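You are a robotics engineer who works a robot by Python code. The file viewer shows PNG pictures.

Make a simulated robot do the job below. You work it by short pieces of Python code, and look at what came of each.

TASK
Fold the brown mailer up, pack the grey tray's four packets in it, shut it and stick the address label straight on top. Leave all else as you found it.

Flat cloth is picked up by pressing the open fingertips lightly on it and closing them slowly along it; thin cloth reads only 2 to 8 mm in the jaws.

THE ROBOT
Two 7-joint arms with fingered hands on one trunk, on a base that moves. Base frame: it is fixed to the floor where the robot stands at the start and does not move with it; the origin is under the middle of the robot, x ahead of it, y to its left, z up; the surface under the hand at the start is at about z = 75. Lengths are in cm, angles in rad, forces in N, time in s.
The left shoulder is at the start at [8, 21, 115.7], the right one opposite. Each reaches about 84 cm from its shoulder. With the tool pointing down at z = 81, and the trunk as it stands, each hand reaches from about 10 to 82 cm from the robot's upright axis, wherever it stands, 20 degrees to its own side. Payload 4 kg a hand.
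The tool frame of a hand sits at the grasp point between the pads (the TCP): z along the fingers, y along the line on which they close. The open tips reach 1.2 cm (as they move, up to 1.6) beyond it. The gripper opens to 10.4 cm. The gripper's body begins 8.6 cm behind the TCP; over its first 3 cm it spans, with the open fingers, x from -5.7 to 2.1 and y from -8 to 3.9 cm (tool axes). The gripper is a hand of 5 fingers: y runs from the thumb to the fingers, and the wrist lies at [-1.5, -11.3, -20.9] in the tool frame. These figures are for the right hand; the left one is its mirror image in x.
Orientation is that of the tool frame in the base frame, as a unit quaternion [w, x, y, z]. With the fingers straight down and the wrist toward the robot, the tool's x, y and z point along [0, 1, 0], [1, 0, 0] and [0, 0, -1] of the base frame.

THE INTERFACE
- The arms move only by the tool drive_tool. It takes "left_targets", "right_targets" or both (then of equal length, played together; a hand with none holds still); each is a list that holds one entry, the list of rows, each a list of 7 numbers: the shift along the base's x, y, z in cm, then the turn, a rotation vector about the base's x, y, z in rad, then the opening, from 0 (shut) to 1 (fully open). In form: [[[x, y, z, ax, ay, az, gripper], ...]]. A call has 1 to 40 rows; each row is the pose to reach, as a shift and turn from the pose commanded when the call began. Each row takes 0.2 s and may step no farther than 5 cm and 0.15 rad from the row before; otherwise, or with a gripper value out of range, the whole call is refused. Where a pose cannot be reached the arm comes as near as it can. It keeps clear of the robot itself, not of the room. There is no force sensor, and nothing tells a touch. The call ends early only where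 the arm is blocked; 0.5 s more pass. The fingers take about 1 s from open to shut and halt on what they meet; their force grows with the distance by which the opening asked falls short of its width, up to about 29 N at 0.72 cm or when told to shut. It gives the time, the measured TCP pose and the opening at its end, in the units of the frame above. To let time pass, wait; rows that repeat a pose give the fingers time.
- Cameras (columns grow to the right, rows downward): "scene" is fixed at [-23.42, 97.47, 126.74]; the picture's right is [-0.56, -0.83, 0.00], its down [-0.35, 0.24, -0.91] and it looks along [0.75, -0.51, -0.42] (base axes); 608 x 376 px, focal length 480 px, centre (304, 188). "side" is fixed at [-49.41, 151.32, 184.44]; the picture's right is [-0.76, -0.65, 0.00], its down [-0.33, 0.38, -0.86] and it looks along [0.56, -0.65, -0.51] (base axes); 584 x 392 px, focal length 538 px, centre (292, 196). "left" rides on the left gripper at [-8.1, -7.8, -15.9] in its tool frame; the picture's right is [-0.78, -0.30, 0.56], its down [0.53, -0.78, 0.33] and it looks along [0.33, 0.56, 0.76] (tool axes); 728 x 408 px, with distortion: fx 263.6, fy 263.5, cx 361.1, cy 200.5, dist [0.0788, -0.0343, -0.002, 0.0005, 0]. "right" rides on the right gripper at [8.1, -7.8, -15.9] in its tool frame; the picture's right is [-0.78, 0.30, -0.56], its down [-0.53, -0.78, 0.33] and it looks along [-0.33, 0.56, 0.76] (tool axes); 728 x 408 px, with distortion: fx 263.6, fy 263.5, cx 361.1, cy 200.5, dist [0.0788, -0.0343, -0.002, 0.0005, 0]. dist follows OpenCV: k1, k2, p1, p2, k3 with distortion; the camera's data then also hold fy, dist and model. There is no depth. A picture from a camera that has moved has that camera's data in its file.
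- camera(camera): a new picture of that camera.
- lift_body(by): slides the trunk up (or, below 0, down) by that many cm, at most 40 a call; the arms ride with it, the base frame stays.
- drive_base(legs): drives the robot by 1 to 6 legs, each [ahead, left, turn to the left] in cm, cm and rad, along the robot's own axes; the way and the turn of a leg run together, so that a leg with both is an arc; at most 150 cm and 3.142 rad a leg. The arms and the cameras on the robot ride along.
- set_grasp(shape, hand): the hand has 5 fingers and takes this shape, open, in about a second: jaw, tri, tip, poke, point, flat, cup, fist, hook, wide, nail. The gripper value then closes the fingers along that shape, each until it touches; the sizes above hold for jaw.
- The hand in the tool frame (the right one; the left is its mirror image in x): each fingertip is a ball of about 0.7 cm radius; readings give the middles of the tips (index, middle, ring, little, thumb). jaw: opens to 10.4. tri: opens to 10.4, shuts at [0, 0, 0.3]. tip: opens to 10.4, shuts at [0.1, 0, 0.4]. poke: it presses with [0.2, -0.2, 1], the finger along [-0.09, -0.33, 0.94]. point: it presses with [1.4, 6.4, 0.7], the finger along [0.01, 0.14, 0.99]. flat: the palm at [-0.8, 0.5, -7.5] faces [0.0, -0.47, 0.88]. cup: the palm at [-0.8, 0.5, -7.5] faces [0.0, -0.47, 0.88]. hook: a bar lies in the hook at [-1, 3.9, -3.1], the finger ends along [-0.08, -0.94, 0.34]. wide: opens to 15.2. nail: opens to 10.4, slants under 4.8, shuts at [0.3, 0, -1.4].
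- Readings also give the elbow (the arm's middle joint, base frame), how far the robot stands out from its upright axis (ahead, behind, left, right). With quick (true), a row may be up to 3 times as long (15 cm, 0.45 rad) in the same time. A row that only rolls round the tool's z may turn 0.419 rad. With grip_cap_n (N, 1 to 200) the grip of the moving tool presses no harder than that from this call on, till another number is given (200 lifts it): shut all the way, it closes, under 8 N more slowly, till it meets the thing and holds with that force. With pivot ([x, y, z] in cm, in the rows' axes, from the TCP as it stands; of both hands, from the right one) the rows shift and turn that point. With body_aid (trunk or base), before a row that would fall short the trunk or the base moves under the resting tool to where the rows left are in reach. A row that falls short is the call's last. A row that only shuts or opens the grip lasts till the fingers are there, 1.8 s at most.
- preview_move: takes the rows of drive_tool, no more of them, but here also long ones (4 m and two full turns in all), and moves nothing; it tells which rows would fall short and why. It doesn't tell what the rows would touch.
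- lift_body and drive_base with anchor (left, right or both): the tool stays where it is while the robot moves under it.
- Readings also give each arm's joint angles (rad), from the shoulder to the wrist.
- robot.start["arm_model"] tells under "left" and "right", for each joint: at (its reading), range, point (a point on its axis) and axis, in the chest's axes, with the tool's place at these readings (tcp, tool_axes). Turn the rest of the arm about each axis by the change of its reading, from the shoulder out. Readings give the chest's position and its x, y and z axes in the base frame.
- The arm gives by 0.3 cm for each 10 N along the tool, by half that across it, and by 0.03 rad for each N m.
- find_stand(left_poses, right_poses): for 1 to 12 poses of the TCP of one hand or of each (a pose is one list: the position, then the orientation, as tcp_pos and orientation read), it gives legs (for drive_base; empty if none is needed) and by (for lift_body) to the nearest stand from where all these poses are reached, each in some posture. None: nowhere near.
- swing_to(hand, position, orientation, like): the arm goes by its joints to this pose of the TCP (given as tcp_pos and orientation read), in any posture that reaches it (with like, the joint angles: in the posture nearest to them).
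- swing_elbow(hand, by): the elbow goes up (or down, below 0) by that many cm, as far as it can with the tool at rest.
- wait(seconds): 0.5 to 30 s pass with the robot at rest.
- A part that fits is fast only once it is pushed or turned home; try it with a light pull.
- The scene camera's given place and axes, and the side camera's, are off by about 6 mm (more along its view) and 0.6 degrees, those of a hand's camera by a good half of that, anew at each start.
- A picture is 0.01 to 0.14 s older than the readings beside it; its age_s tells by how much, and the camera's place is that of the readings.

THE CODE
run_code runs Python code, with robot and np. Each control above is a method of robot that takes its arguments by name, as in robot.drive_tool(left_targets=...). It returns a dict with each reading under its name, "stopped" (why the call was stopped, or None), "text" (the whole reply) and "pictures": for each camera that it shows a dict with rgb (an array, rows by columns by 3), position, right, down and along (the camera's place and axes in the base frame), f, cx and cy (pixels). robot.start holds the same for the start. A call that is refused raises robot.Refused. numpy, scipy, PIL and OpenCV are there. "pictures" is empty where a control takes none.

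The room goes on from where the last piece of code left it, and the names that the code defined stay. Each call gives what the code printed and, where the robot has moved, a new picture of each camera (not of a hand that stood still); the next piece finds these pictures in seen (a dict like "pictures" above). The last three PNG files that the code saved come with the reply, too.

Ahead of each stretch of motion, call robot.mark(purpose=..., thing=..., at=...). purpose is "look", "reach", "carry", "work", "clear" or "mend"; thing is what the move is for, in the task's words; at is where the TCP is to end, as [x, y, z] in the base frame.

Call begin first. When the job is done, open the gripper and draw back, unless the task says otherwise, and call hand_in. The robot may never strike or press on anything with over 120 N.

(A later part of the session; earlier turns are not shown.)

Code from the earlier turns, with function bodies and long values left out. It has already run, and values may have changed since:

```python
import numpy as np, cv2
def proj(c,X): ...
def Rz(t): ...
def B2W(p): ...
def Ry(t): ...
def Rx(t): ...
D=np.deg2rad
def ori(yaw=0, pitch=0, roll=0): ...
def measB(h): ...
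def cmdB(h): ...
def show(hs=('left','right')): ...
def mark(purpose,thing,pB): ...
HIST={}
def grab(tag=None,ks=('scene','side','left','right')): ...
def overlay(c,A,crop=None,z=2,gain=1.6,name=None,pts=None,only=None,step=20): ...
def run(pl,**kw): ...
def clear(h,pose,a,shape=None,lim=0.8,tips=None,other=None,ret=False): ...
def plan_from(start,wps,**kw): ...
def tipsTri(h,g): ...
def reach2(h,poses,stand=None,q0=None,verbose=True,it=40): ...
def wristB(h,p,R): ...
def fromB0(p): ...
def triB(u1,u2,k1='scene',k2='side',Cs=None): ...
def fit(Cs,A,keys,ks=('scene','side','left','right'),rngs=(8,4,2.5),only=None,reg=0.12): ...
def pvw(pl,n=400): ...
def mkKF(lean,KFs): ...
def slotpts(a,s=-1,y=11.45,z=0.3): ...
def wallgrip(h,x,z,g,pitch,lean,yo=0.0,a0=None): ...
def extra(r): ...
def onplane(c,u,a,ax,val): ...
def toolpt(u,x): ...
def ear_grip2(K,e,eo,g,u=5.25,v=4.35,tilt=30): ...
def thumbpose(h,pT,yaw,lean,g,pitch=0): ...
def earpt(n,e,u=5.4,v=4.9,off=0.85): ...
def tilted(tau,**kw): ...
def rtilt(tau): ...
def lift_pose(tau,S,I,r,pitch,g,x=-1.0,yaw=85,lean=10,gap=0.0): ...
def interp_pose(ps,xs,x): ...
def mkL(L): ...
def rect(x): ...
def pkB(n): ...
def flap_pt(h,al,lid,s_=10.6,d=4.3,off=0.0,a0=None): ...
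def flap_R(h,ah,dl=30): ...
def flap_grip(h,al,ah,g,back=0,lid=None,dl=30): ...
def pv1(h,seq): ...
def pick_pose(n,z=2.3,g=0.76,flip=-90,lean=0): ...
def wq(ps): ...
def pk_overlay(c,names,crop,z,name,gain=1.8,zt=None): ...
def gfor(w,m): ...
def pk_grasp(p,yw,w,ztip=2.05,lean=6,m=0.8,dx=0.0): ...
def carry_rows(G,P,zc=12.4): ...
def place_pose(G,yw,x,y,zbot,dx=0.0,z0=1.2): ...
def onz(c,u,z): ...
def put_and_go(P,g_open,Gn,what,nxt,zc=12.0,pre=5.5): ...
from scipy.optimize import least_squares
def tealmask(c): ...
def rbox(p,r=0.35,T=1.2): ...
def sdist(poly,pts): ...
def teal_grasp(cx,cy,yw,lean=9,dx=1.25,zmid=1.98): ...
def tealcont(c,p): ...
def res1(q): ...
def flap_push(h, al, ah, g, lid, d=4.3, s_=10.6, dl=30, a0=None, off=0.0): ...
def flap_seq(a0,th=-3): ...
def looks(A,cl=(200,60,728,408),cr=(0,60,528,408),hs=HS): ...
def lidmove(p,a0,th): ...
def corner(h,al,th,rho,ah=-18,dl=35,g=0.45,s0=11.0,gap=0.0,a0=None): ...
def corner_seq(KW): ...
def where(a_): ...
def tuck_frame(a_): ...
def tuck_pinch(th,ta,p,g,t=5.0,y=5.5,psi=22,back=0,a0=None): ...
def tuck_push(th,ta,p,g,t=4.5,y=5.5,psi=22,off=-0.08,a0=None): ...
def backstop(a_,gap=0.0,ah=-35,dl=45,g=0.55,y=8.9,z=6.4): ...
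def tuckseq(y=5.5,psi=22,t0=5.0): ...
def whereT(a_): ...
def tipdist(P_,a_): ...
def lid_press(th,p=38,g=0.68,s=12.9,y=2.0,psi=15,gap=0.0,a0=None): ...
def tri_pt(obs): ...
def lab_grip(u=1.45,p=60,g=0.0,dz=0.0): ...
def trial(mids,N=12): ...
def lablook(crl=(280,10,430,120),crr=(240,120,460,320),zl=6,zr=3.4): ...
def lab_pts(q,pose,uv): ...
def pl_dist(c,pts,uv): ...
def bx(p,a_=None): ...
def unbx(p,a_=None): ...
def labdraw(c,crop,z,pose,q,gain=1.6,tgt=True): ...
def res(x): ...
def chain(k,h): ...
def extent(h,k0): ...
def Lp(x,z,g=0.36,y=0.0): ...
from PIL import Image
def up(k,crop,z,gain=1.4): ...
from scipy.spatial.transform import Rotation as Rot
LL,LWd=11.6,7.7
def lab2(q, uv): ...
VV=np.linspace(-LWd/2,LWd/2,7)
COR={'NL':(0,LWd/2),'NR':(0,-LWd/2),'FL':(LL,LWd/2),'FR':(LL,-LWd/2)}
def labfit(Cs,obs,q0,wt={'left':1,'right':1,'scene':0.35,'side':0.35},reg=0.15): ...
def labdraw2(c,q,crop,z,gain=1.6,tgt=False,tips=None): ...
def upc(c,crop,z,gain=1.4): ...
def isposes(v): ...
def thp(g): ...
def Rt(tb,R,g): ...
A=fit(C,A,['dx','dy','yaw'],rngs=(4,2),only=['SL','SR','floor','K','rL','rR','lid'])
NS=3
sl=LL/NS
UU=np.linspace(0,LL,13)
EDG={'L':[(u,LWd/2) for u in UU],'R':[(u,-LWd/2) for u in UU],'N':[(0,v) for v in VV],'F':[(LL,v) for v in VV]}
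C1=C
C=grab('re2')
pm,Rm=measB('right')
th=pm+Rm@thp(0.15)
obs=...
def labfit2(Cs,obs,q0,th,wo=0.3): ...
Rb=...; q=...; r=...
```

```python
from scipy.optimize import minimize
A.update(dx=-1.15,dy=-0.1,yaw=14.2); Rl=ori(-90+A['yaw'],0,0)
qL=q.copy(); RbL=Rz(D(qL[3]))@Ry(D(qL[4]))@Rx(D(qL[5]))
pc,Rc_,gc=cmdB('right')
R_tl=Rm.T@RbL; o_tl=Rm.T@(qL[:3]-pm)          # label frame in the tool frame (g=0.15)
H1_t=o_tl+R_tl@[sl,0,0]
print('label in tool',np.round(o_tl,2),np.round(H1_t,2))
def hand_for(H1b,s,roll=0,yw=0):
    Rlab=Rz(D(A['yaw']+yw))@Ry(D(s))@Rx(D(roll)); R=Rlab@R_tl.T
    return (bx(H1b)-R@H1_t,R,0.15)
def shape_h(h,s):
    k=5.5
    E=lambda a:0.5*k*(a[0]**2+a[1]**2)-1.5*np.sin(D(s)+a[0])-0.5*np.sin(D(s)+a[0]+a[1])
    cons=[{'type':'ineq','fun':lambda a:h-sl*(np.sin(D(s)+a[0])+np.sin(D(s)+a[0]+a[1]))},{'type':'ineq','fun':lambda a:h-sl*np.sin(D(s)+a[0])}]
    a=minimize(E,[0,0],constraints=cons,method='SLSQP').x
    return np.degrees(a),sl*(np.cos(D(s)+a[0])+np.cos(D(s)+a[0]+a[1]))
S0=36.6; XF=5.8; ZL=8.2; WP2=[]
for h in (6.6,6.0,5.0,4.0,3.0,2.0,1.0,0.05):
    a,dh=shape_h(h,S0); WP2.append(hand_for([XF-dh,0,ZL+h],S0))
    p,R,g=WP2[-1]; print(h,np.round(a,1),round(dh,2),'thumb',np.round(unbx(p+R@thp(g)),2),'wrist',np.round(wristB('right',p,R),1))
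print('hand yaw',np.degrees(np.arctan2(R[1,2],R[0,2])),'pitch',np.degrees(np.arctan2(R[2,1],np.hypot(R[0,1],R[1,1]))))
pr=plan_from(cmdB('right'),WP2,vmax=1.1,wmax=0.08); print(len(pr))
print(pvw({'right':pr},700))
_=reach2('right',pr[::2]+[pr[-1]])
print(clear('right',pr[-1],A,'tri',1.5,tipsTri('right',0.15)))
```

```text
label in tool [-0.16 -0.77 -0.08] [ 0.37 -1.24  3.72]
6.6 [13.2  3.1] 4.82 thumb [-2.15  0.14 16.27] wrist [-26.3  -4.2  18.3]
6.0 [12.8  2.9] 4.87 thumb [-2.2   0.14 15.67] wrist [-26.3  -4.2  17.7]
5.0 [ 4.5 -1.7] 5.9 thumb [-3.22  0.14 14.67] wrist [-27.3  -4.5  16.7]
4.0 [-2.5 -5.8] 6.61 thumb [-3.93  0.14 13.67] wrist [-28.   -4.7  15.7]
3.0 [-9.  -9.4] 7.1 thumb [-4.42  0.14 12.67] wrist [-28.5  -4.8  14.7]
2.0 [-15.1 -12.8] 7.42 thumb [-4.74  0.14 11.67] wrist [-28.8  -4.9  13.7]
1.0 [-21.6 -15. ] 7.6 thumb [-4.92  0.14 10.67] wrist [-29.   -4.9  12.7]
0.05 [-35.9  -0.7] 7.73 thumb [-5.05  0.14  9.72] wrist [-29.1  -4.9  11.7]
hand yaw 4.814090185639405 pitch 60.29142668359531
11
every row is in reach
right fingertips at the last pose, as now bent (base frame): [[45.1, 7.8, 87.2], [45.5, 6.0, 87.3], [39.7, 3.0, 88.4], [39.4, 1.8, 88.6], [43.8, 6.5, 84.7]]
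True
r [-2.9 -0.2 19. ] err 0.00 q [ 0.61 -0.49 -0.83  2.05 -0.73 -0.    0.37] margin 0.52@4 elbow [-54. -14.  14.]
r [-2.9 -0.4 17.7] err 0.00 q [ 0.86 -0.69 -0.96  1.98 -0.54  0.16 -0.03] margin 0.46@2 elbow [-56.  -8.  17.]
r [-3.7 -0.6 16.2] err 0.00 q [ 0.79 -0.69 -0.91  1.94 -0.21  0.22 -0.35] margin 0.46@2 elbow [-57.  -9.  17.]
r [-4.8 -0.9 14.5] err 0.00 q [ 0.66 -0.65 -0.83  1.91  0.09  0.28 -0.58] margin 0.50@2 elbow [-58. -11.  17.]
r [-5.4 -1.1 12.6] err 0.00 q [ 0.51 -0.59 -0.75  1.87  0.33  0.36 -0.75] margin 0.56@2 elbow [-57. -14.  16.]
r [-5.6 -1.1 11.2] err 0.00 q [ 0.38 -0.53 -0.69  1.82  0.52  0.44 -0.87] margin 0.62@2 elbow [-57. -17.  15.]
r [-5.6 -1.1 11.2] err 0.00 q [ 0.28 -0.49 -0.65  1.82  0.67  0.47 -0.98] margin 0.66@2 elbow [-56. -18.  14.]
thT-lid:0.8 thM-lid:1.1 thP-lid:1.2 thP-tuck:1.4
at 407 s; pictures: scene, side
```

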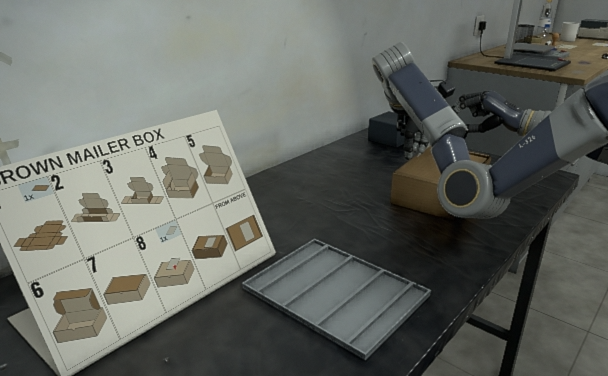

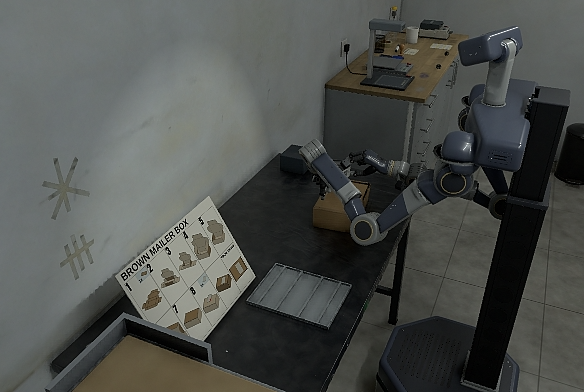

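```python
RL0=WP2[-1][1]
def Rp(dp): return Rz(D(A['yaw']))@Ry(D(dp))@Rz(-D(A['yaw']))@RL0
test=[Rt([-5.6,0.14,9.2],Rp(15),0.15),Rt([-7.0,0.14,9.2],Rp(25),0.15),Rt([-9.5,-1,11.5],Rp(22),0.3),Rt([-11,-9,16],ori(22,42,0),0.6)]
pt=pr+plan_from(pr[-1],test,vmax=2,wmax=0.1)
print(pvw({'right':pt},500))
pr1=plan_from(cmdB('right'),[WP2[0]],vmax=0.6,wmax=0.045); print(len(pr1))
if pvw({'right':pr1},30):
    mark('mend','address label',WP2[-1][0])
    r=run({'right':pr1}); show(('right',))
```

```text
every row is in reach
right fingertips at the last pose, as now bent (base frame): [[45.0, -1.3, 94.7], [45.9, -2.9, 94.7], [41.8, -7.1, 97.7], [41.9, -8.3, 98.1], [43.4, -3.2, 92.8]]
True
6
every row is in reach
right fi
right tri tcpB [-2.93 -0.31 17.72] err [-0.15  0.1  -0.01] rot err [ 0.    -0.001  0.001] w 1.49
   tips tool [[0.89, 1.55, 0.37], [-0.93, 1.46, 0.48], [-2.47, -0.8, -5.64], [-3.7, -0.77, -6.21], [0.0, -1.43, 0.28]]
   tips B [[-1.94, 0.72, 18.86], [-1.71, -1.09, 18.78], [-7.97, -3.24, 19.88], [-8.32, -4.5, 20.22], [-3.39, -0.39, 16.34]]
   q [0.138, -0.314, -0.668, 1.974, -1.765, -0.503, 1.47] elbowB [-50.8 -20.7  11.7]
base [-50.6   0.3] 0.131 chest z 114.82 t 410.5
at 410 s; pictures: scene, right, side
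```

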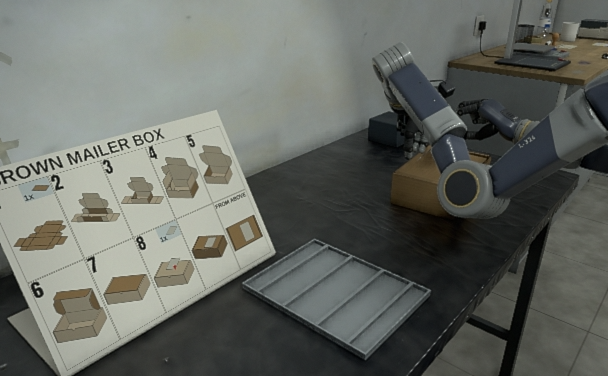

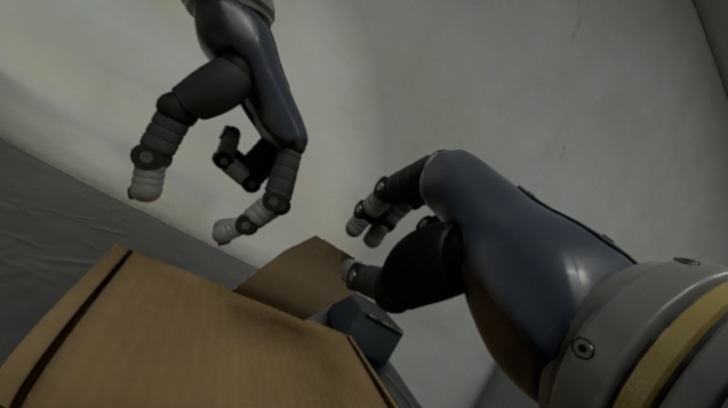

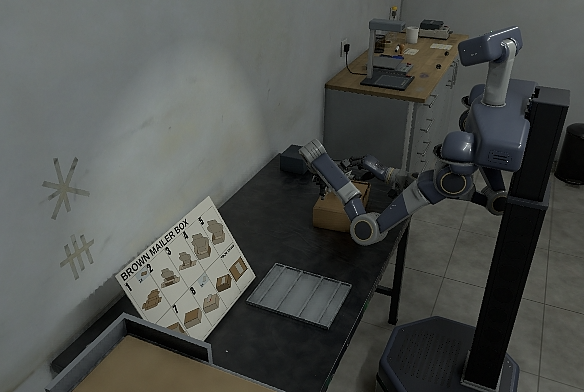

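```python
C=grab('re3')
def q_now(a1,a2):
    pm,Rm=measB('right'); Rb=Rm@R_tl; e=Rot.from_matrix(Rb).as_euler('ZYX',degrees=True)
    return np.r_[pm+Rm@o_tl,e,a1,a2]
qn=q_now(13.2,1.3); print(np.round(qn,2)); print(np.round([unbx(p) for p in lab2(qn,list(COR.values()))],2))
Image.fromarray(labdraw2(C['right'],qn,(210,210,400,350),9,1.8,tgt=True)).save('/tmp/o_right.png')
Image.fromarray(labdraw2(C['left'],qn,(300,40,490,240),8,1.5,tgt=True)).save('/tmp/o_left.png')
```

```text
[-3.36 -0.52 17.1  14.23 36.56 -0.   13.2   1.3 ]
[[-2.25  3.98 17.09]
 [-2.25 -3.72 17.1 ]
 [ 5.78  3.99  8.83]
 [ 5.79 -3.71  8.83]]
at 410 s; pictures: o_right.png, o_left.png
```

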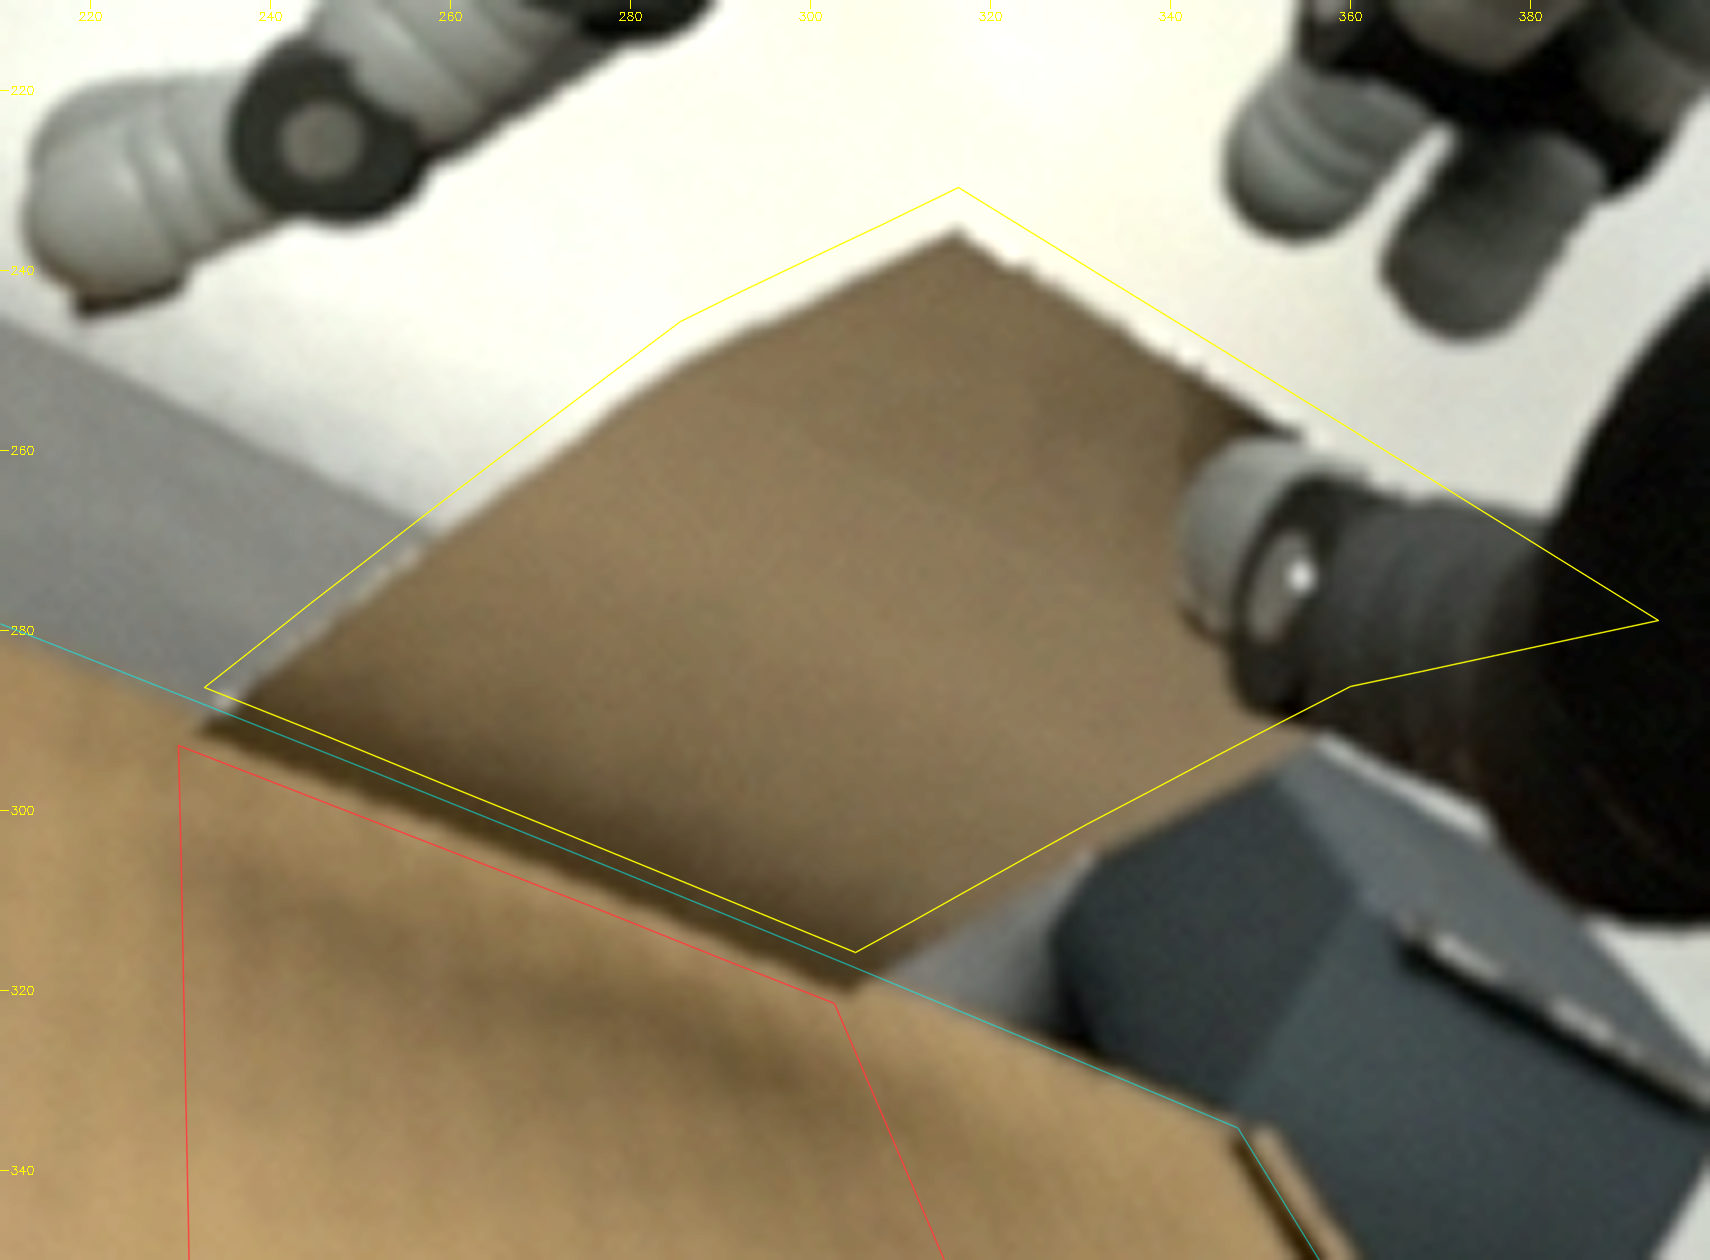

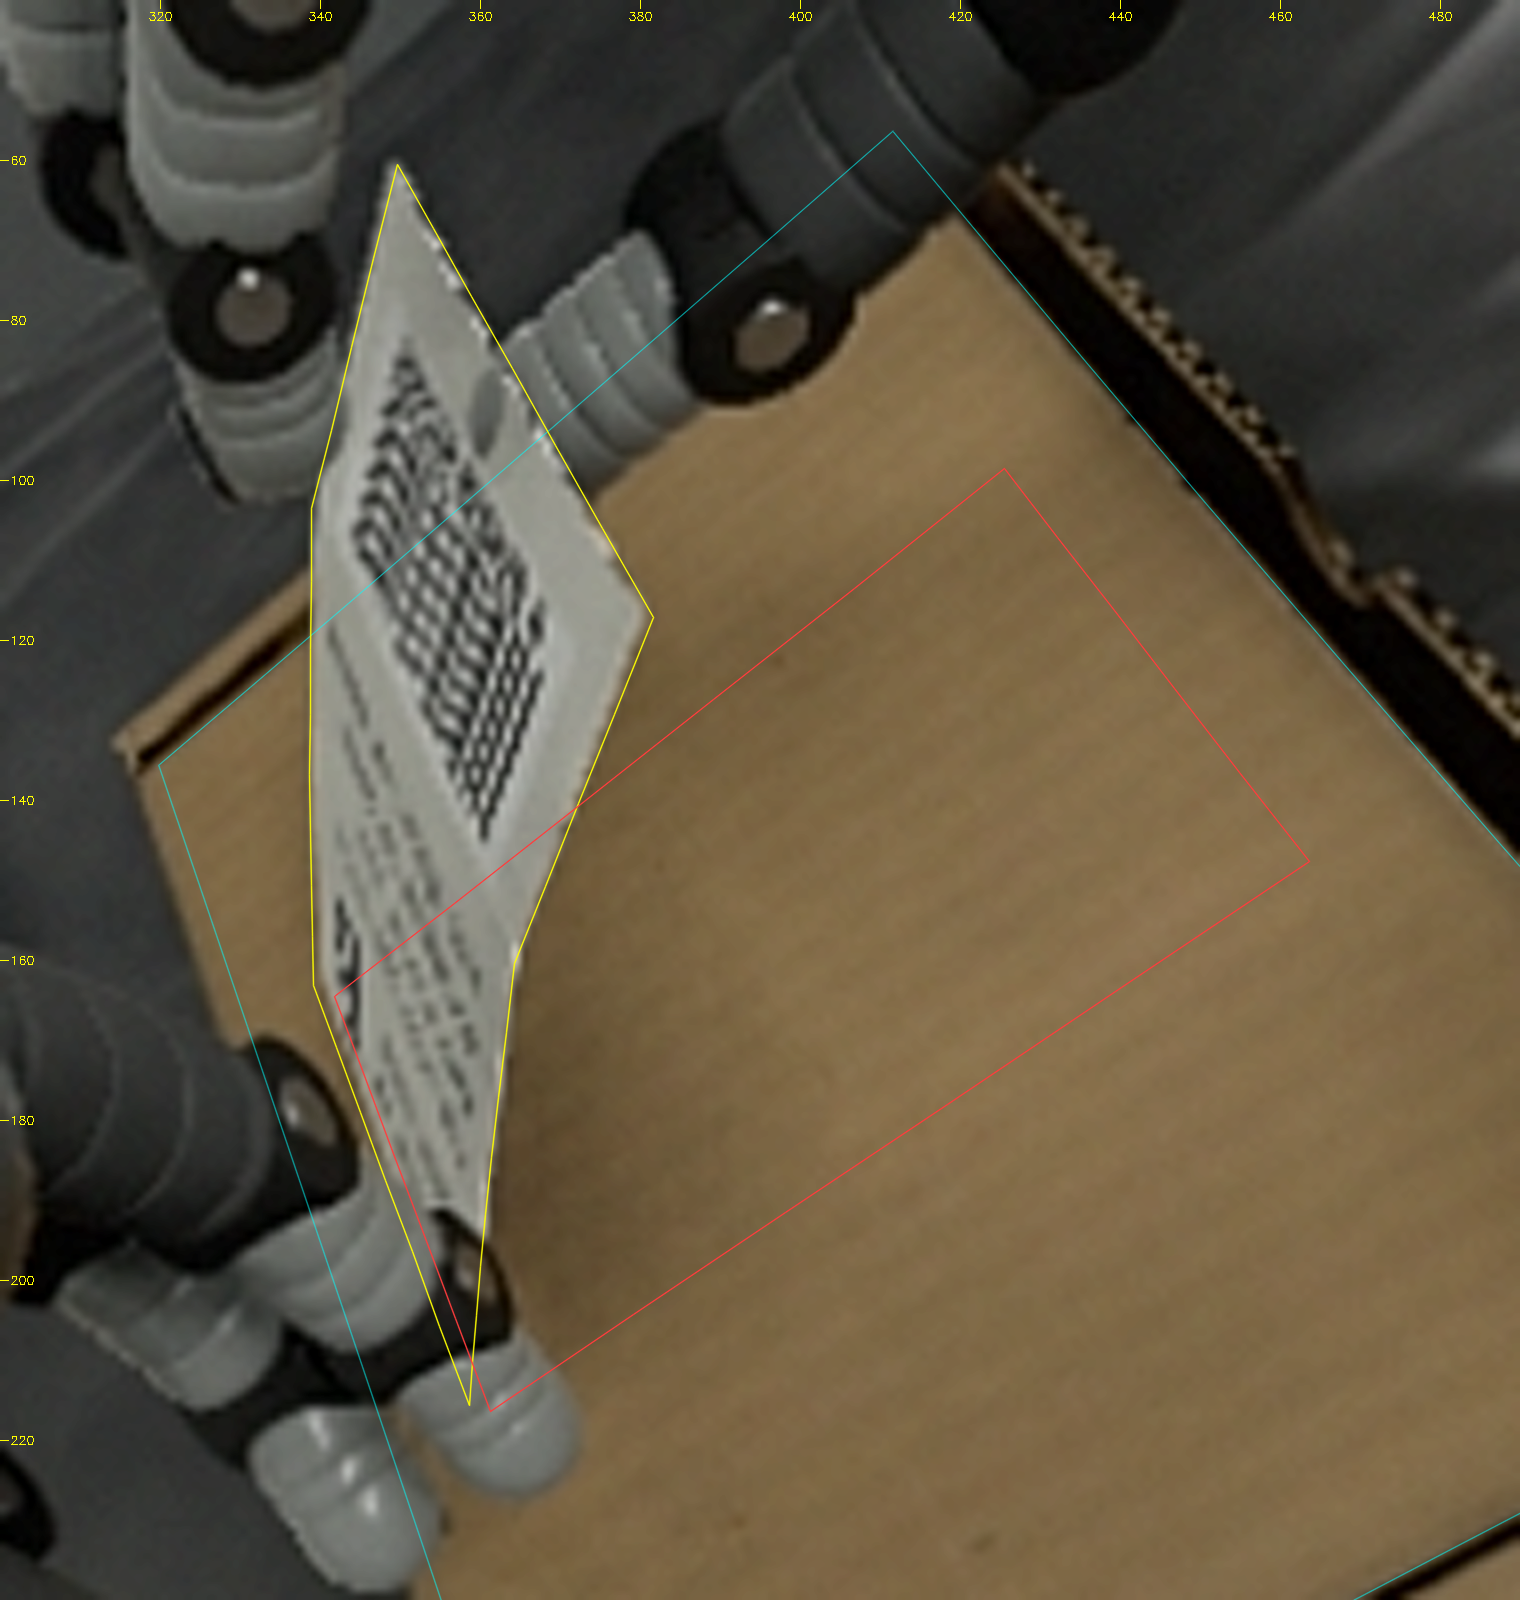

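```python
pr=plan_from(cmdB('right'),WP2[1:],vmax=0.95,wmax=0.08)
pll=plan_from(cmdB('left'),[Lp(4.0,13.0,0.36,4.0),Lp(3.9,11.0,0.36,0.2)],vmax=2.0)
print(len(pr),len(pll))
n=max(len(pr)+1,len(pll)+3)
pll=[cmdB('left')]*(n-len(pll))+pll; pr=pr+[pr[-1]]*(n-len(pr))
pl={'left':pll,'right':pr}
bad=False
for a,b in zip(pl['left'],pl['right']):
    o=clear('right',b,A,'tri',0.5,tipsTri('right',b[2]),other=(a,'tri'),ret=True); bad|=any(v<0.5 for v in o.values())
    print(np.round(unbx(a[0]),1),np.round(unbx(b[0]+b[1]@thp(b[2])),1),{k:round(v,1) for k,v in o.items()})
pt=pr+plan_from(pr[-1],test,vmax=2,wmax=0.1)
ok=pvw({'right':pt},200)
if pvw(pl,30) and ok and not bad:
    r=run(pl); show()
    C=grab('re4'); qn=q_now(-36,0); print(np.round([unbx(p) for p in lab2(qn,list(COR.values()))],2))
    Image.fromarray(labdraw2(C['right'],qn,(220,150,420,320),8,1.8)).save('/tmp/o_right.png')
    Image.fromarray(labdraw2(C['left'],None,(300,60,600,340),5,1.4,tgt=True)).save('/tmp/o_left.png')
```

```text
9 7
[ 4.2 10.4 13.5] [-2.2  0.1 15.8] {}
[ 4.2 10.4 13.5] [-2.8  0.1 15.1] {}
[ 4.2 10.4 13.5] [-3.4  0.1 14.4] {}
[ 4.2  9.5 13.4] [-3.9  0.1 13.7] {}
[ 4.1  7.7 13.3] [-4.3  0.1 12.8] {}
[ 4.1  5.9 13.1] [-4.6  0.1 12. ] {}
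[ 4.   4.2 12.8] [-4.8  0.1 11.1] {}
[ 4.   2.6 12.2] [-5.   0.1 10.2] {}
[ 3.9  1.  11.4] [-5.1  0.1  9.7] {}
[ 3.9  0.2 11. ] [-5.1  0.1  9.7] {}
every row is in reach
right fingertips at the last pose, as now bent (base frame): [[45.0, -1.3, 94.7], [45.9, -2.9, 94.7], [41.8, -7.1, 97.7], [41.9, -8.3, 98.1], [43.4, -3.2, 92.8]]
every row is in reach
left fin
left tri tcpB [ 2.49  0.94 10.88] err [-0.1  -0.11 -0.12] rot err [0.002 0.004 0.004] w 3.8
   tips tool [[-0.86, 2.65, 0.41], [0.93, 2.58, 0.44], [2.52, -0.67, -5.63], [3.57, -0.93, -6.18], [0.02, -2.7, 0.27]]
   tips B [[2.31, -1.84, 10.47], [4.03, -1.33, 10.43], [4.78, 2.2, 16.5], [5.74, 2.72, 17.05], [1.83, 3.56, 10.62]]
   q [-0.058, 0.897, -0.534, 1.141, 0.923, -1.496, -0.806] elbowB [-23.6  24.7  19.8]
right tri tcpB [-5.59 -1.06 11.01] err [ 0.01  0.06 -0.17] rot err [ 0.001 -0.003  0.003] w 1.49
   tips tool [[0.89, 1.55, 0.37], [-0.93, 1.46, 0.48], [-2.47, -0.8, -5.64], [-3.7, -0.77, -6.21], [0.0, -1.43, 0.28]]
   tips B [[-4.6, -0.04, 12.15], [-4.37, -1.85, 12.07], [-10.62, -4.0, 13.16], [-10.98, -5.27, 13.49], [-6.05, -1.14, 9.63]]
   q [-0.065, -0.407, -0.482, 1.829, -2.149, -0.607, 1.93] elbowB [-53.2 -23.3  12.7]
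base [-50.6   0.3] 0.131 chest z 114.8 t 412.9
[[-5.02  3.9  10.38]
 [-5.   -3.8  10.38]
 [ 5.82  3.93  8.03]
 [ 5.84 -3.77  8.03]]
at 413 s; pictures: scene, right, left, side, o_right.png, o_left.png
```

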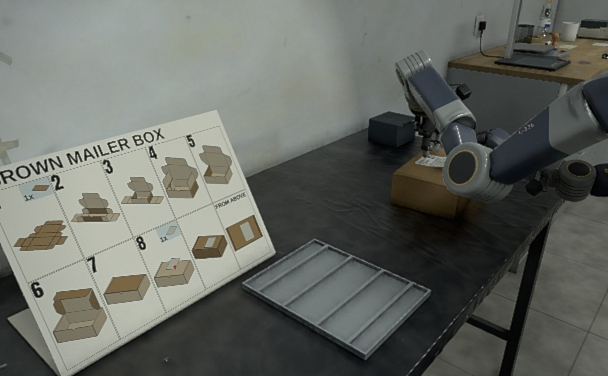

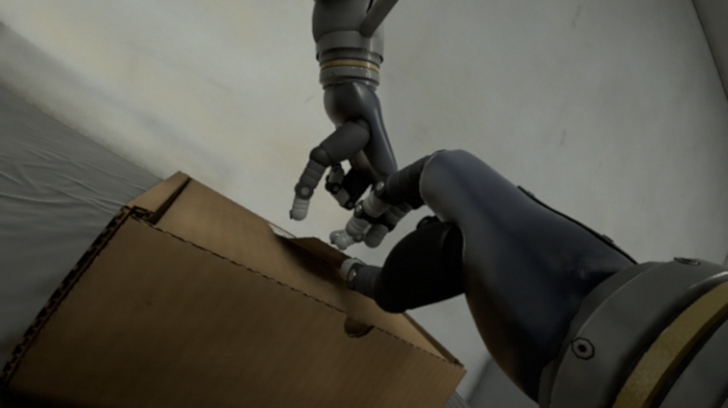

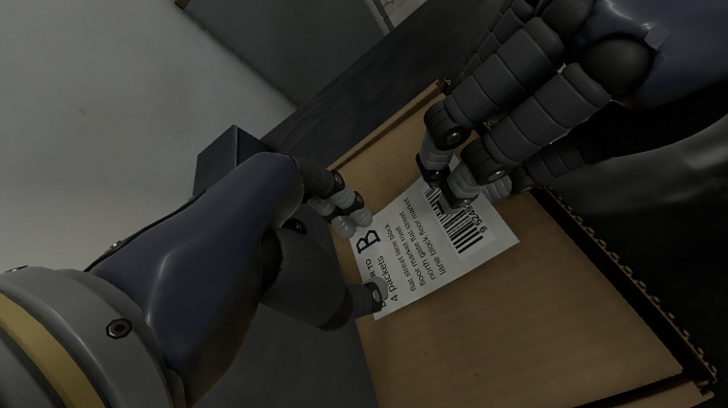

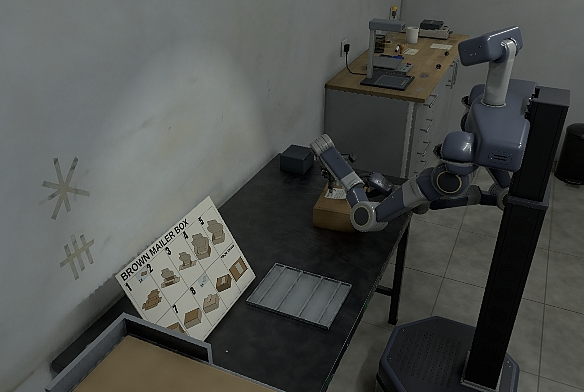

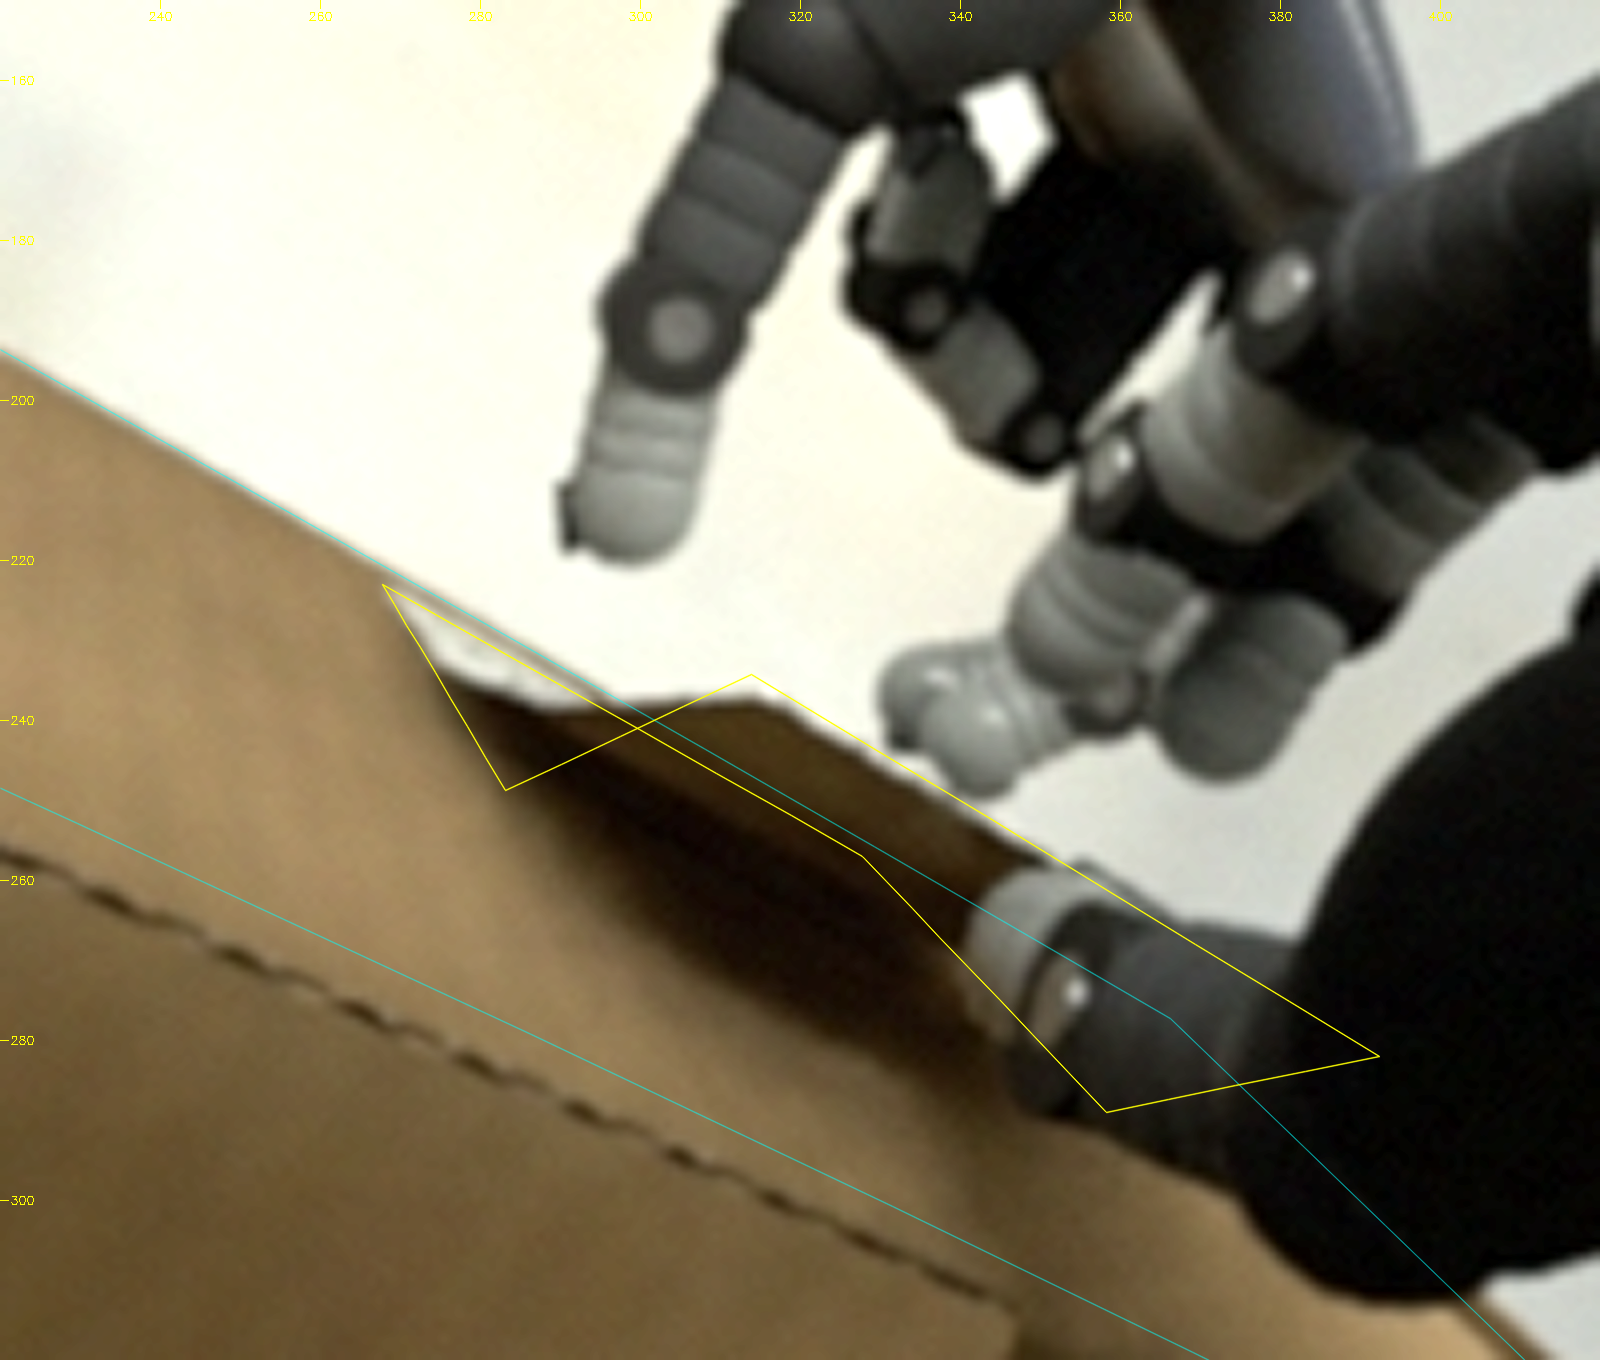

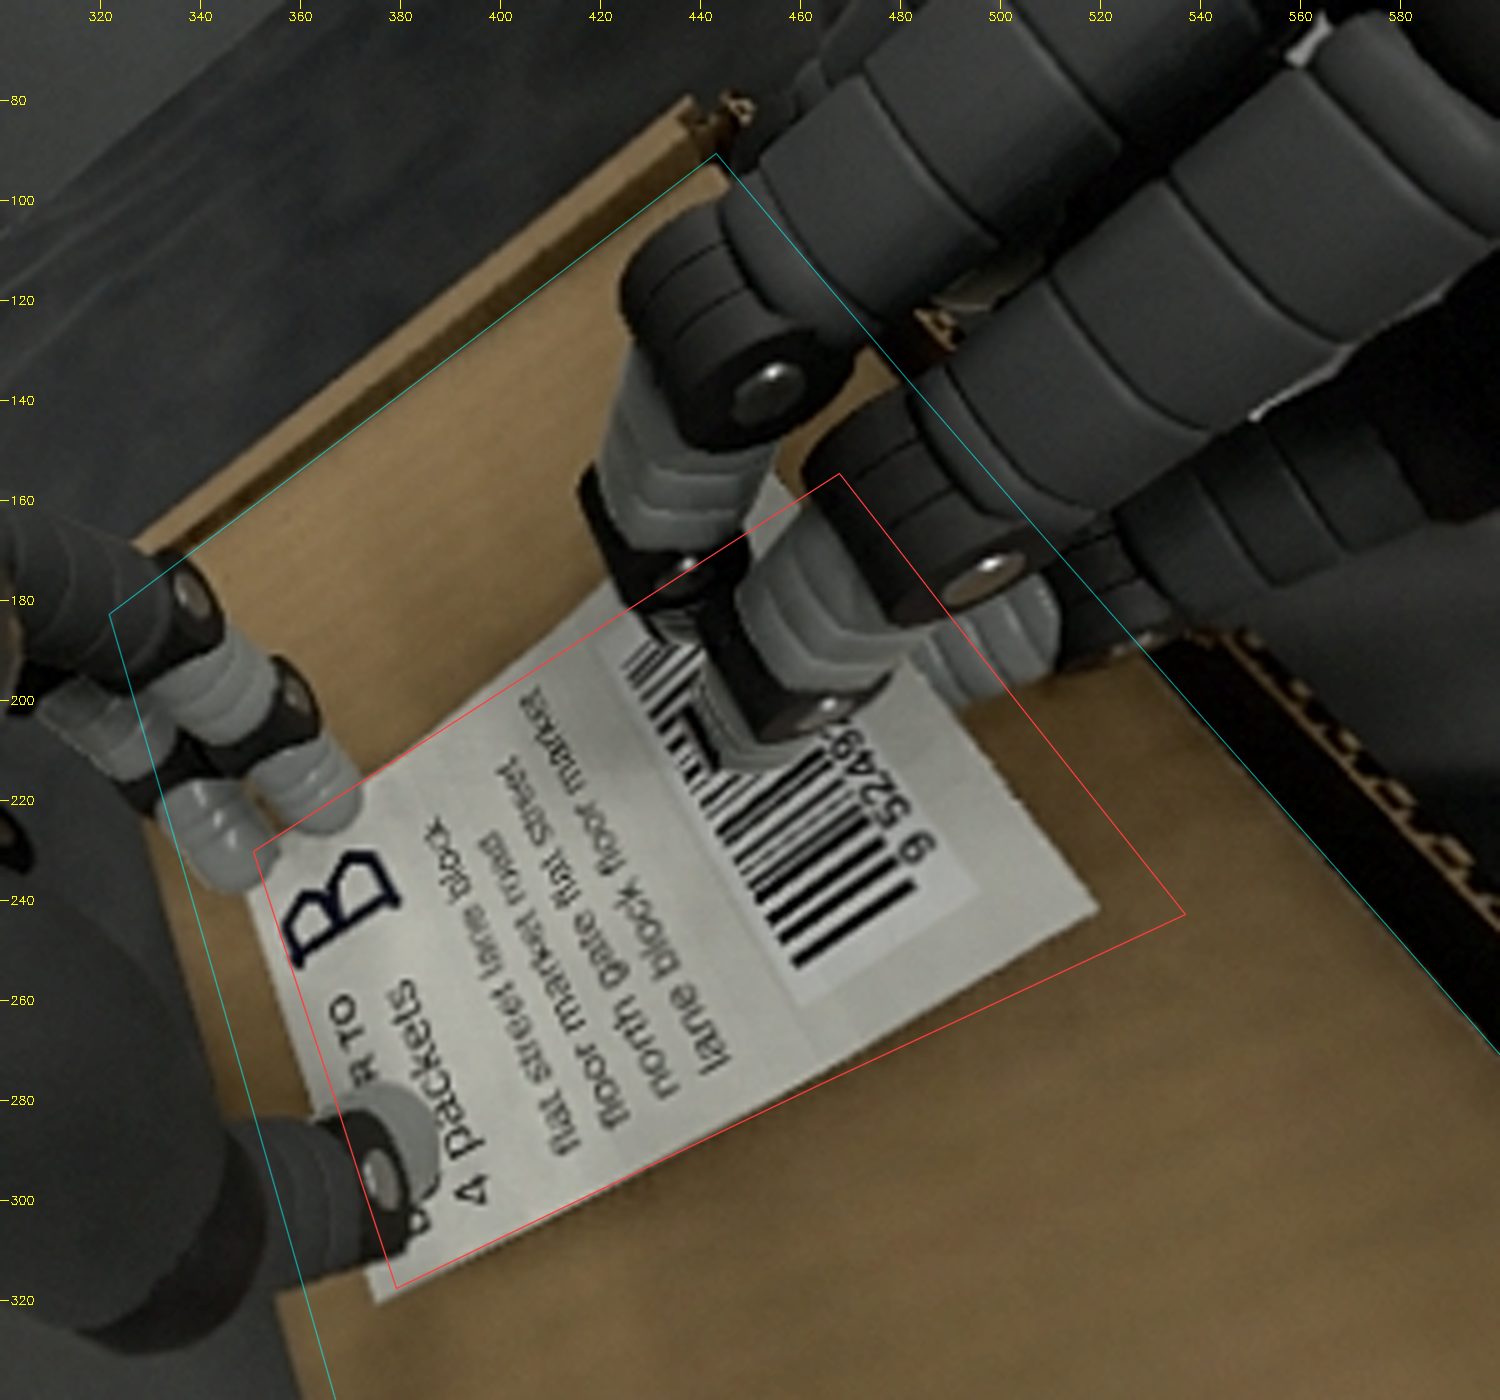

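```python
rowsL=[Lp(4.05,9.9,0.36,0.1),Lp(4.1,9.15),Lp(4.1,8.75)]+[Lp(4.1,8.75)]*5+[Lp(4.0,9.6),Lp(3.1,10.7),Lp(1.7,11.1),Lp(0.7,10.6),Lp(0.45,9.8),Lp(0.45,9.1),Lp(0.45,8.6)]+[Lp(0.45,8.6)]*4
b=cmdB('right'); bad=False
for a in rowsL:
    o=clear('right',b,A,'tri',0.5,tipsTri('right',b[2]),other=(a,'tri'),ret=True); bad|=any(v<0.5 for v in o.values())
    print(np.round(unbx(a[0]),1),{k:round(v,1) for k,v in o.items()})
if pvw({'left':rowsL},30) and not bad:
    mark('work','address label',rowsL[-1][0])
    r=run({'left':rowsL}); show()
    C=grab('re5')
    Image.fromarray(labdraw2(C['right'],None,(220,150,420,320),8,1.8)).save('/tmp/o_right.png')
    Image.fromarray(labdraw2(C['left'],None,(270,90,540,350),6,1.4,tgt=True)).save('/tmp/o_left.png')
```

```text
[4.  0.1 9.9] {}
[4.1 0.  9.1] {}
[4.1 0.  8.7] {}
[4.1 0.  8.7] {}
[4.1 0.  8.7] {}
[4.1 0.  8.7] {}
[4.1 0.  8.7] {}
[4.1 0.  8.7] {}
[4.  0.  9.6] {}
[ 3.1 -0.  10.7] {}
[ 1.7 -0.  11.1] {}
[ 0.7  0.  10.6] {('ixT', 'other:thP'): np.float64(2.9)}
[ 0.4 -0.   9.8] {('ixT', 'other:thP'): np.float64(2.7)}
[ 0.4 -0.   9.1] {('ixT', 'other:thP'): np.float64(2.7)}
[ 0.4 -0.   8.6] {('ixT', 'other:thP'): np.float64(2.7)}
[ 0.4 -0.   8.6] {('ixT', 'other:thP'): np.float64(2.7)}
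[ 0.4 -0.   8.6] {('ixT', 'other:thP'): np.float64(2.7)}
[ 0.4 -0.   8.6] {('ixT', 'other:thP'): np.float64(2.7)}
[ 0.4 -0.   8.6] {('ixT', 'other:thP'): np.float64(2.7)}
every row is in reach
left fin
left tri tcpB [-0.92 -0.11  9.15] err [-0.2  -0.12  0.55] rot err [ 0.002 -0.002  0.002] w 3.67
   tips tool [[-0.92, 2.46, 0.46], [0.93, 2.55, 0.4], [2.52, -0.67, -5.63], [3.57, -0.93, -6.18], [0.02, -2.7, 0.27]]
   tips B [[-1.2, -2.72, 8.68], [0.61, -2.35, 8.75], [1.35, 1.15, 14.79], [2.3, 1.66, 15.34], [-1.57, 2.51, 8.88]]
   q [-0.051, 0.787, -0.559, 1.274, 0.874, -1.485, -0.759] elbowB [-25.7  24.9  17.4]
right tri tcpB [-5.64 -1.04 11.05] err [-0.04  0.08 -0.13] rot err [ 0.001 -0.003  0.003] w 1.49
   tips tool [[0.89, 1.55, 0.37], [-0.93, 1.46, 0.48], [-2.47, -0.8, -5.64], [-3.7, -0.77, -6.21], [0.0, -1.43, 0.28]]
   tips B [[-4.65, -0.01, 12.19], [-4.42, -1.82, 12.11], [-10.67, -3.98, 13.2], [-11.02, -5.24, 13.53], [-6.09, -1.12, 9.67]]
   q [-0.063, -0.405, -0.482, 1.827, -2.147, -0.606, 1.93] elbowB [-53.2 -23.3  12.7]
base [-50.6   0.3] 0.131 chest z 114.77 t 417.2
at 417 s; pictures: scene, left, side, o_right.png, o_left.png
```

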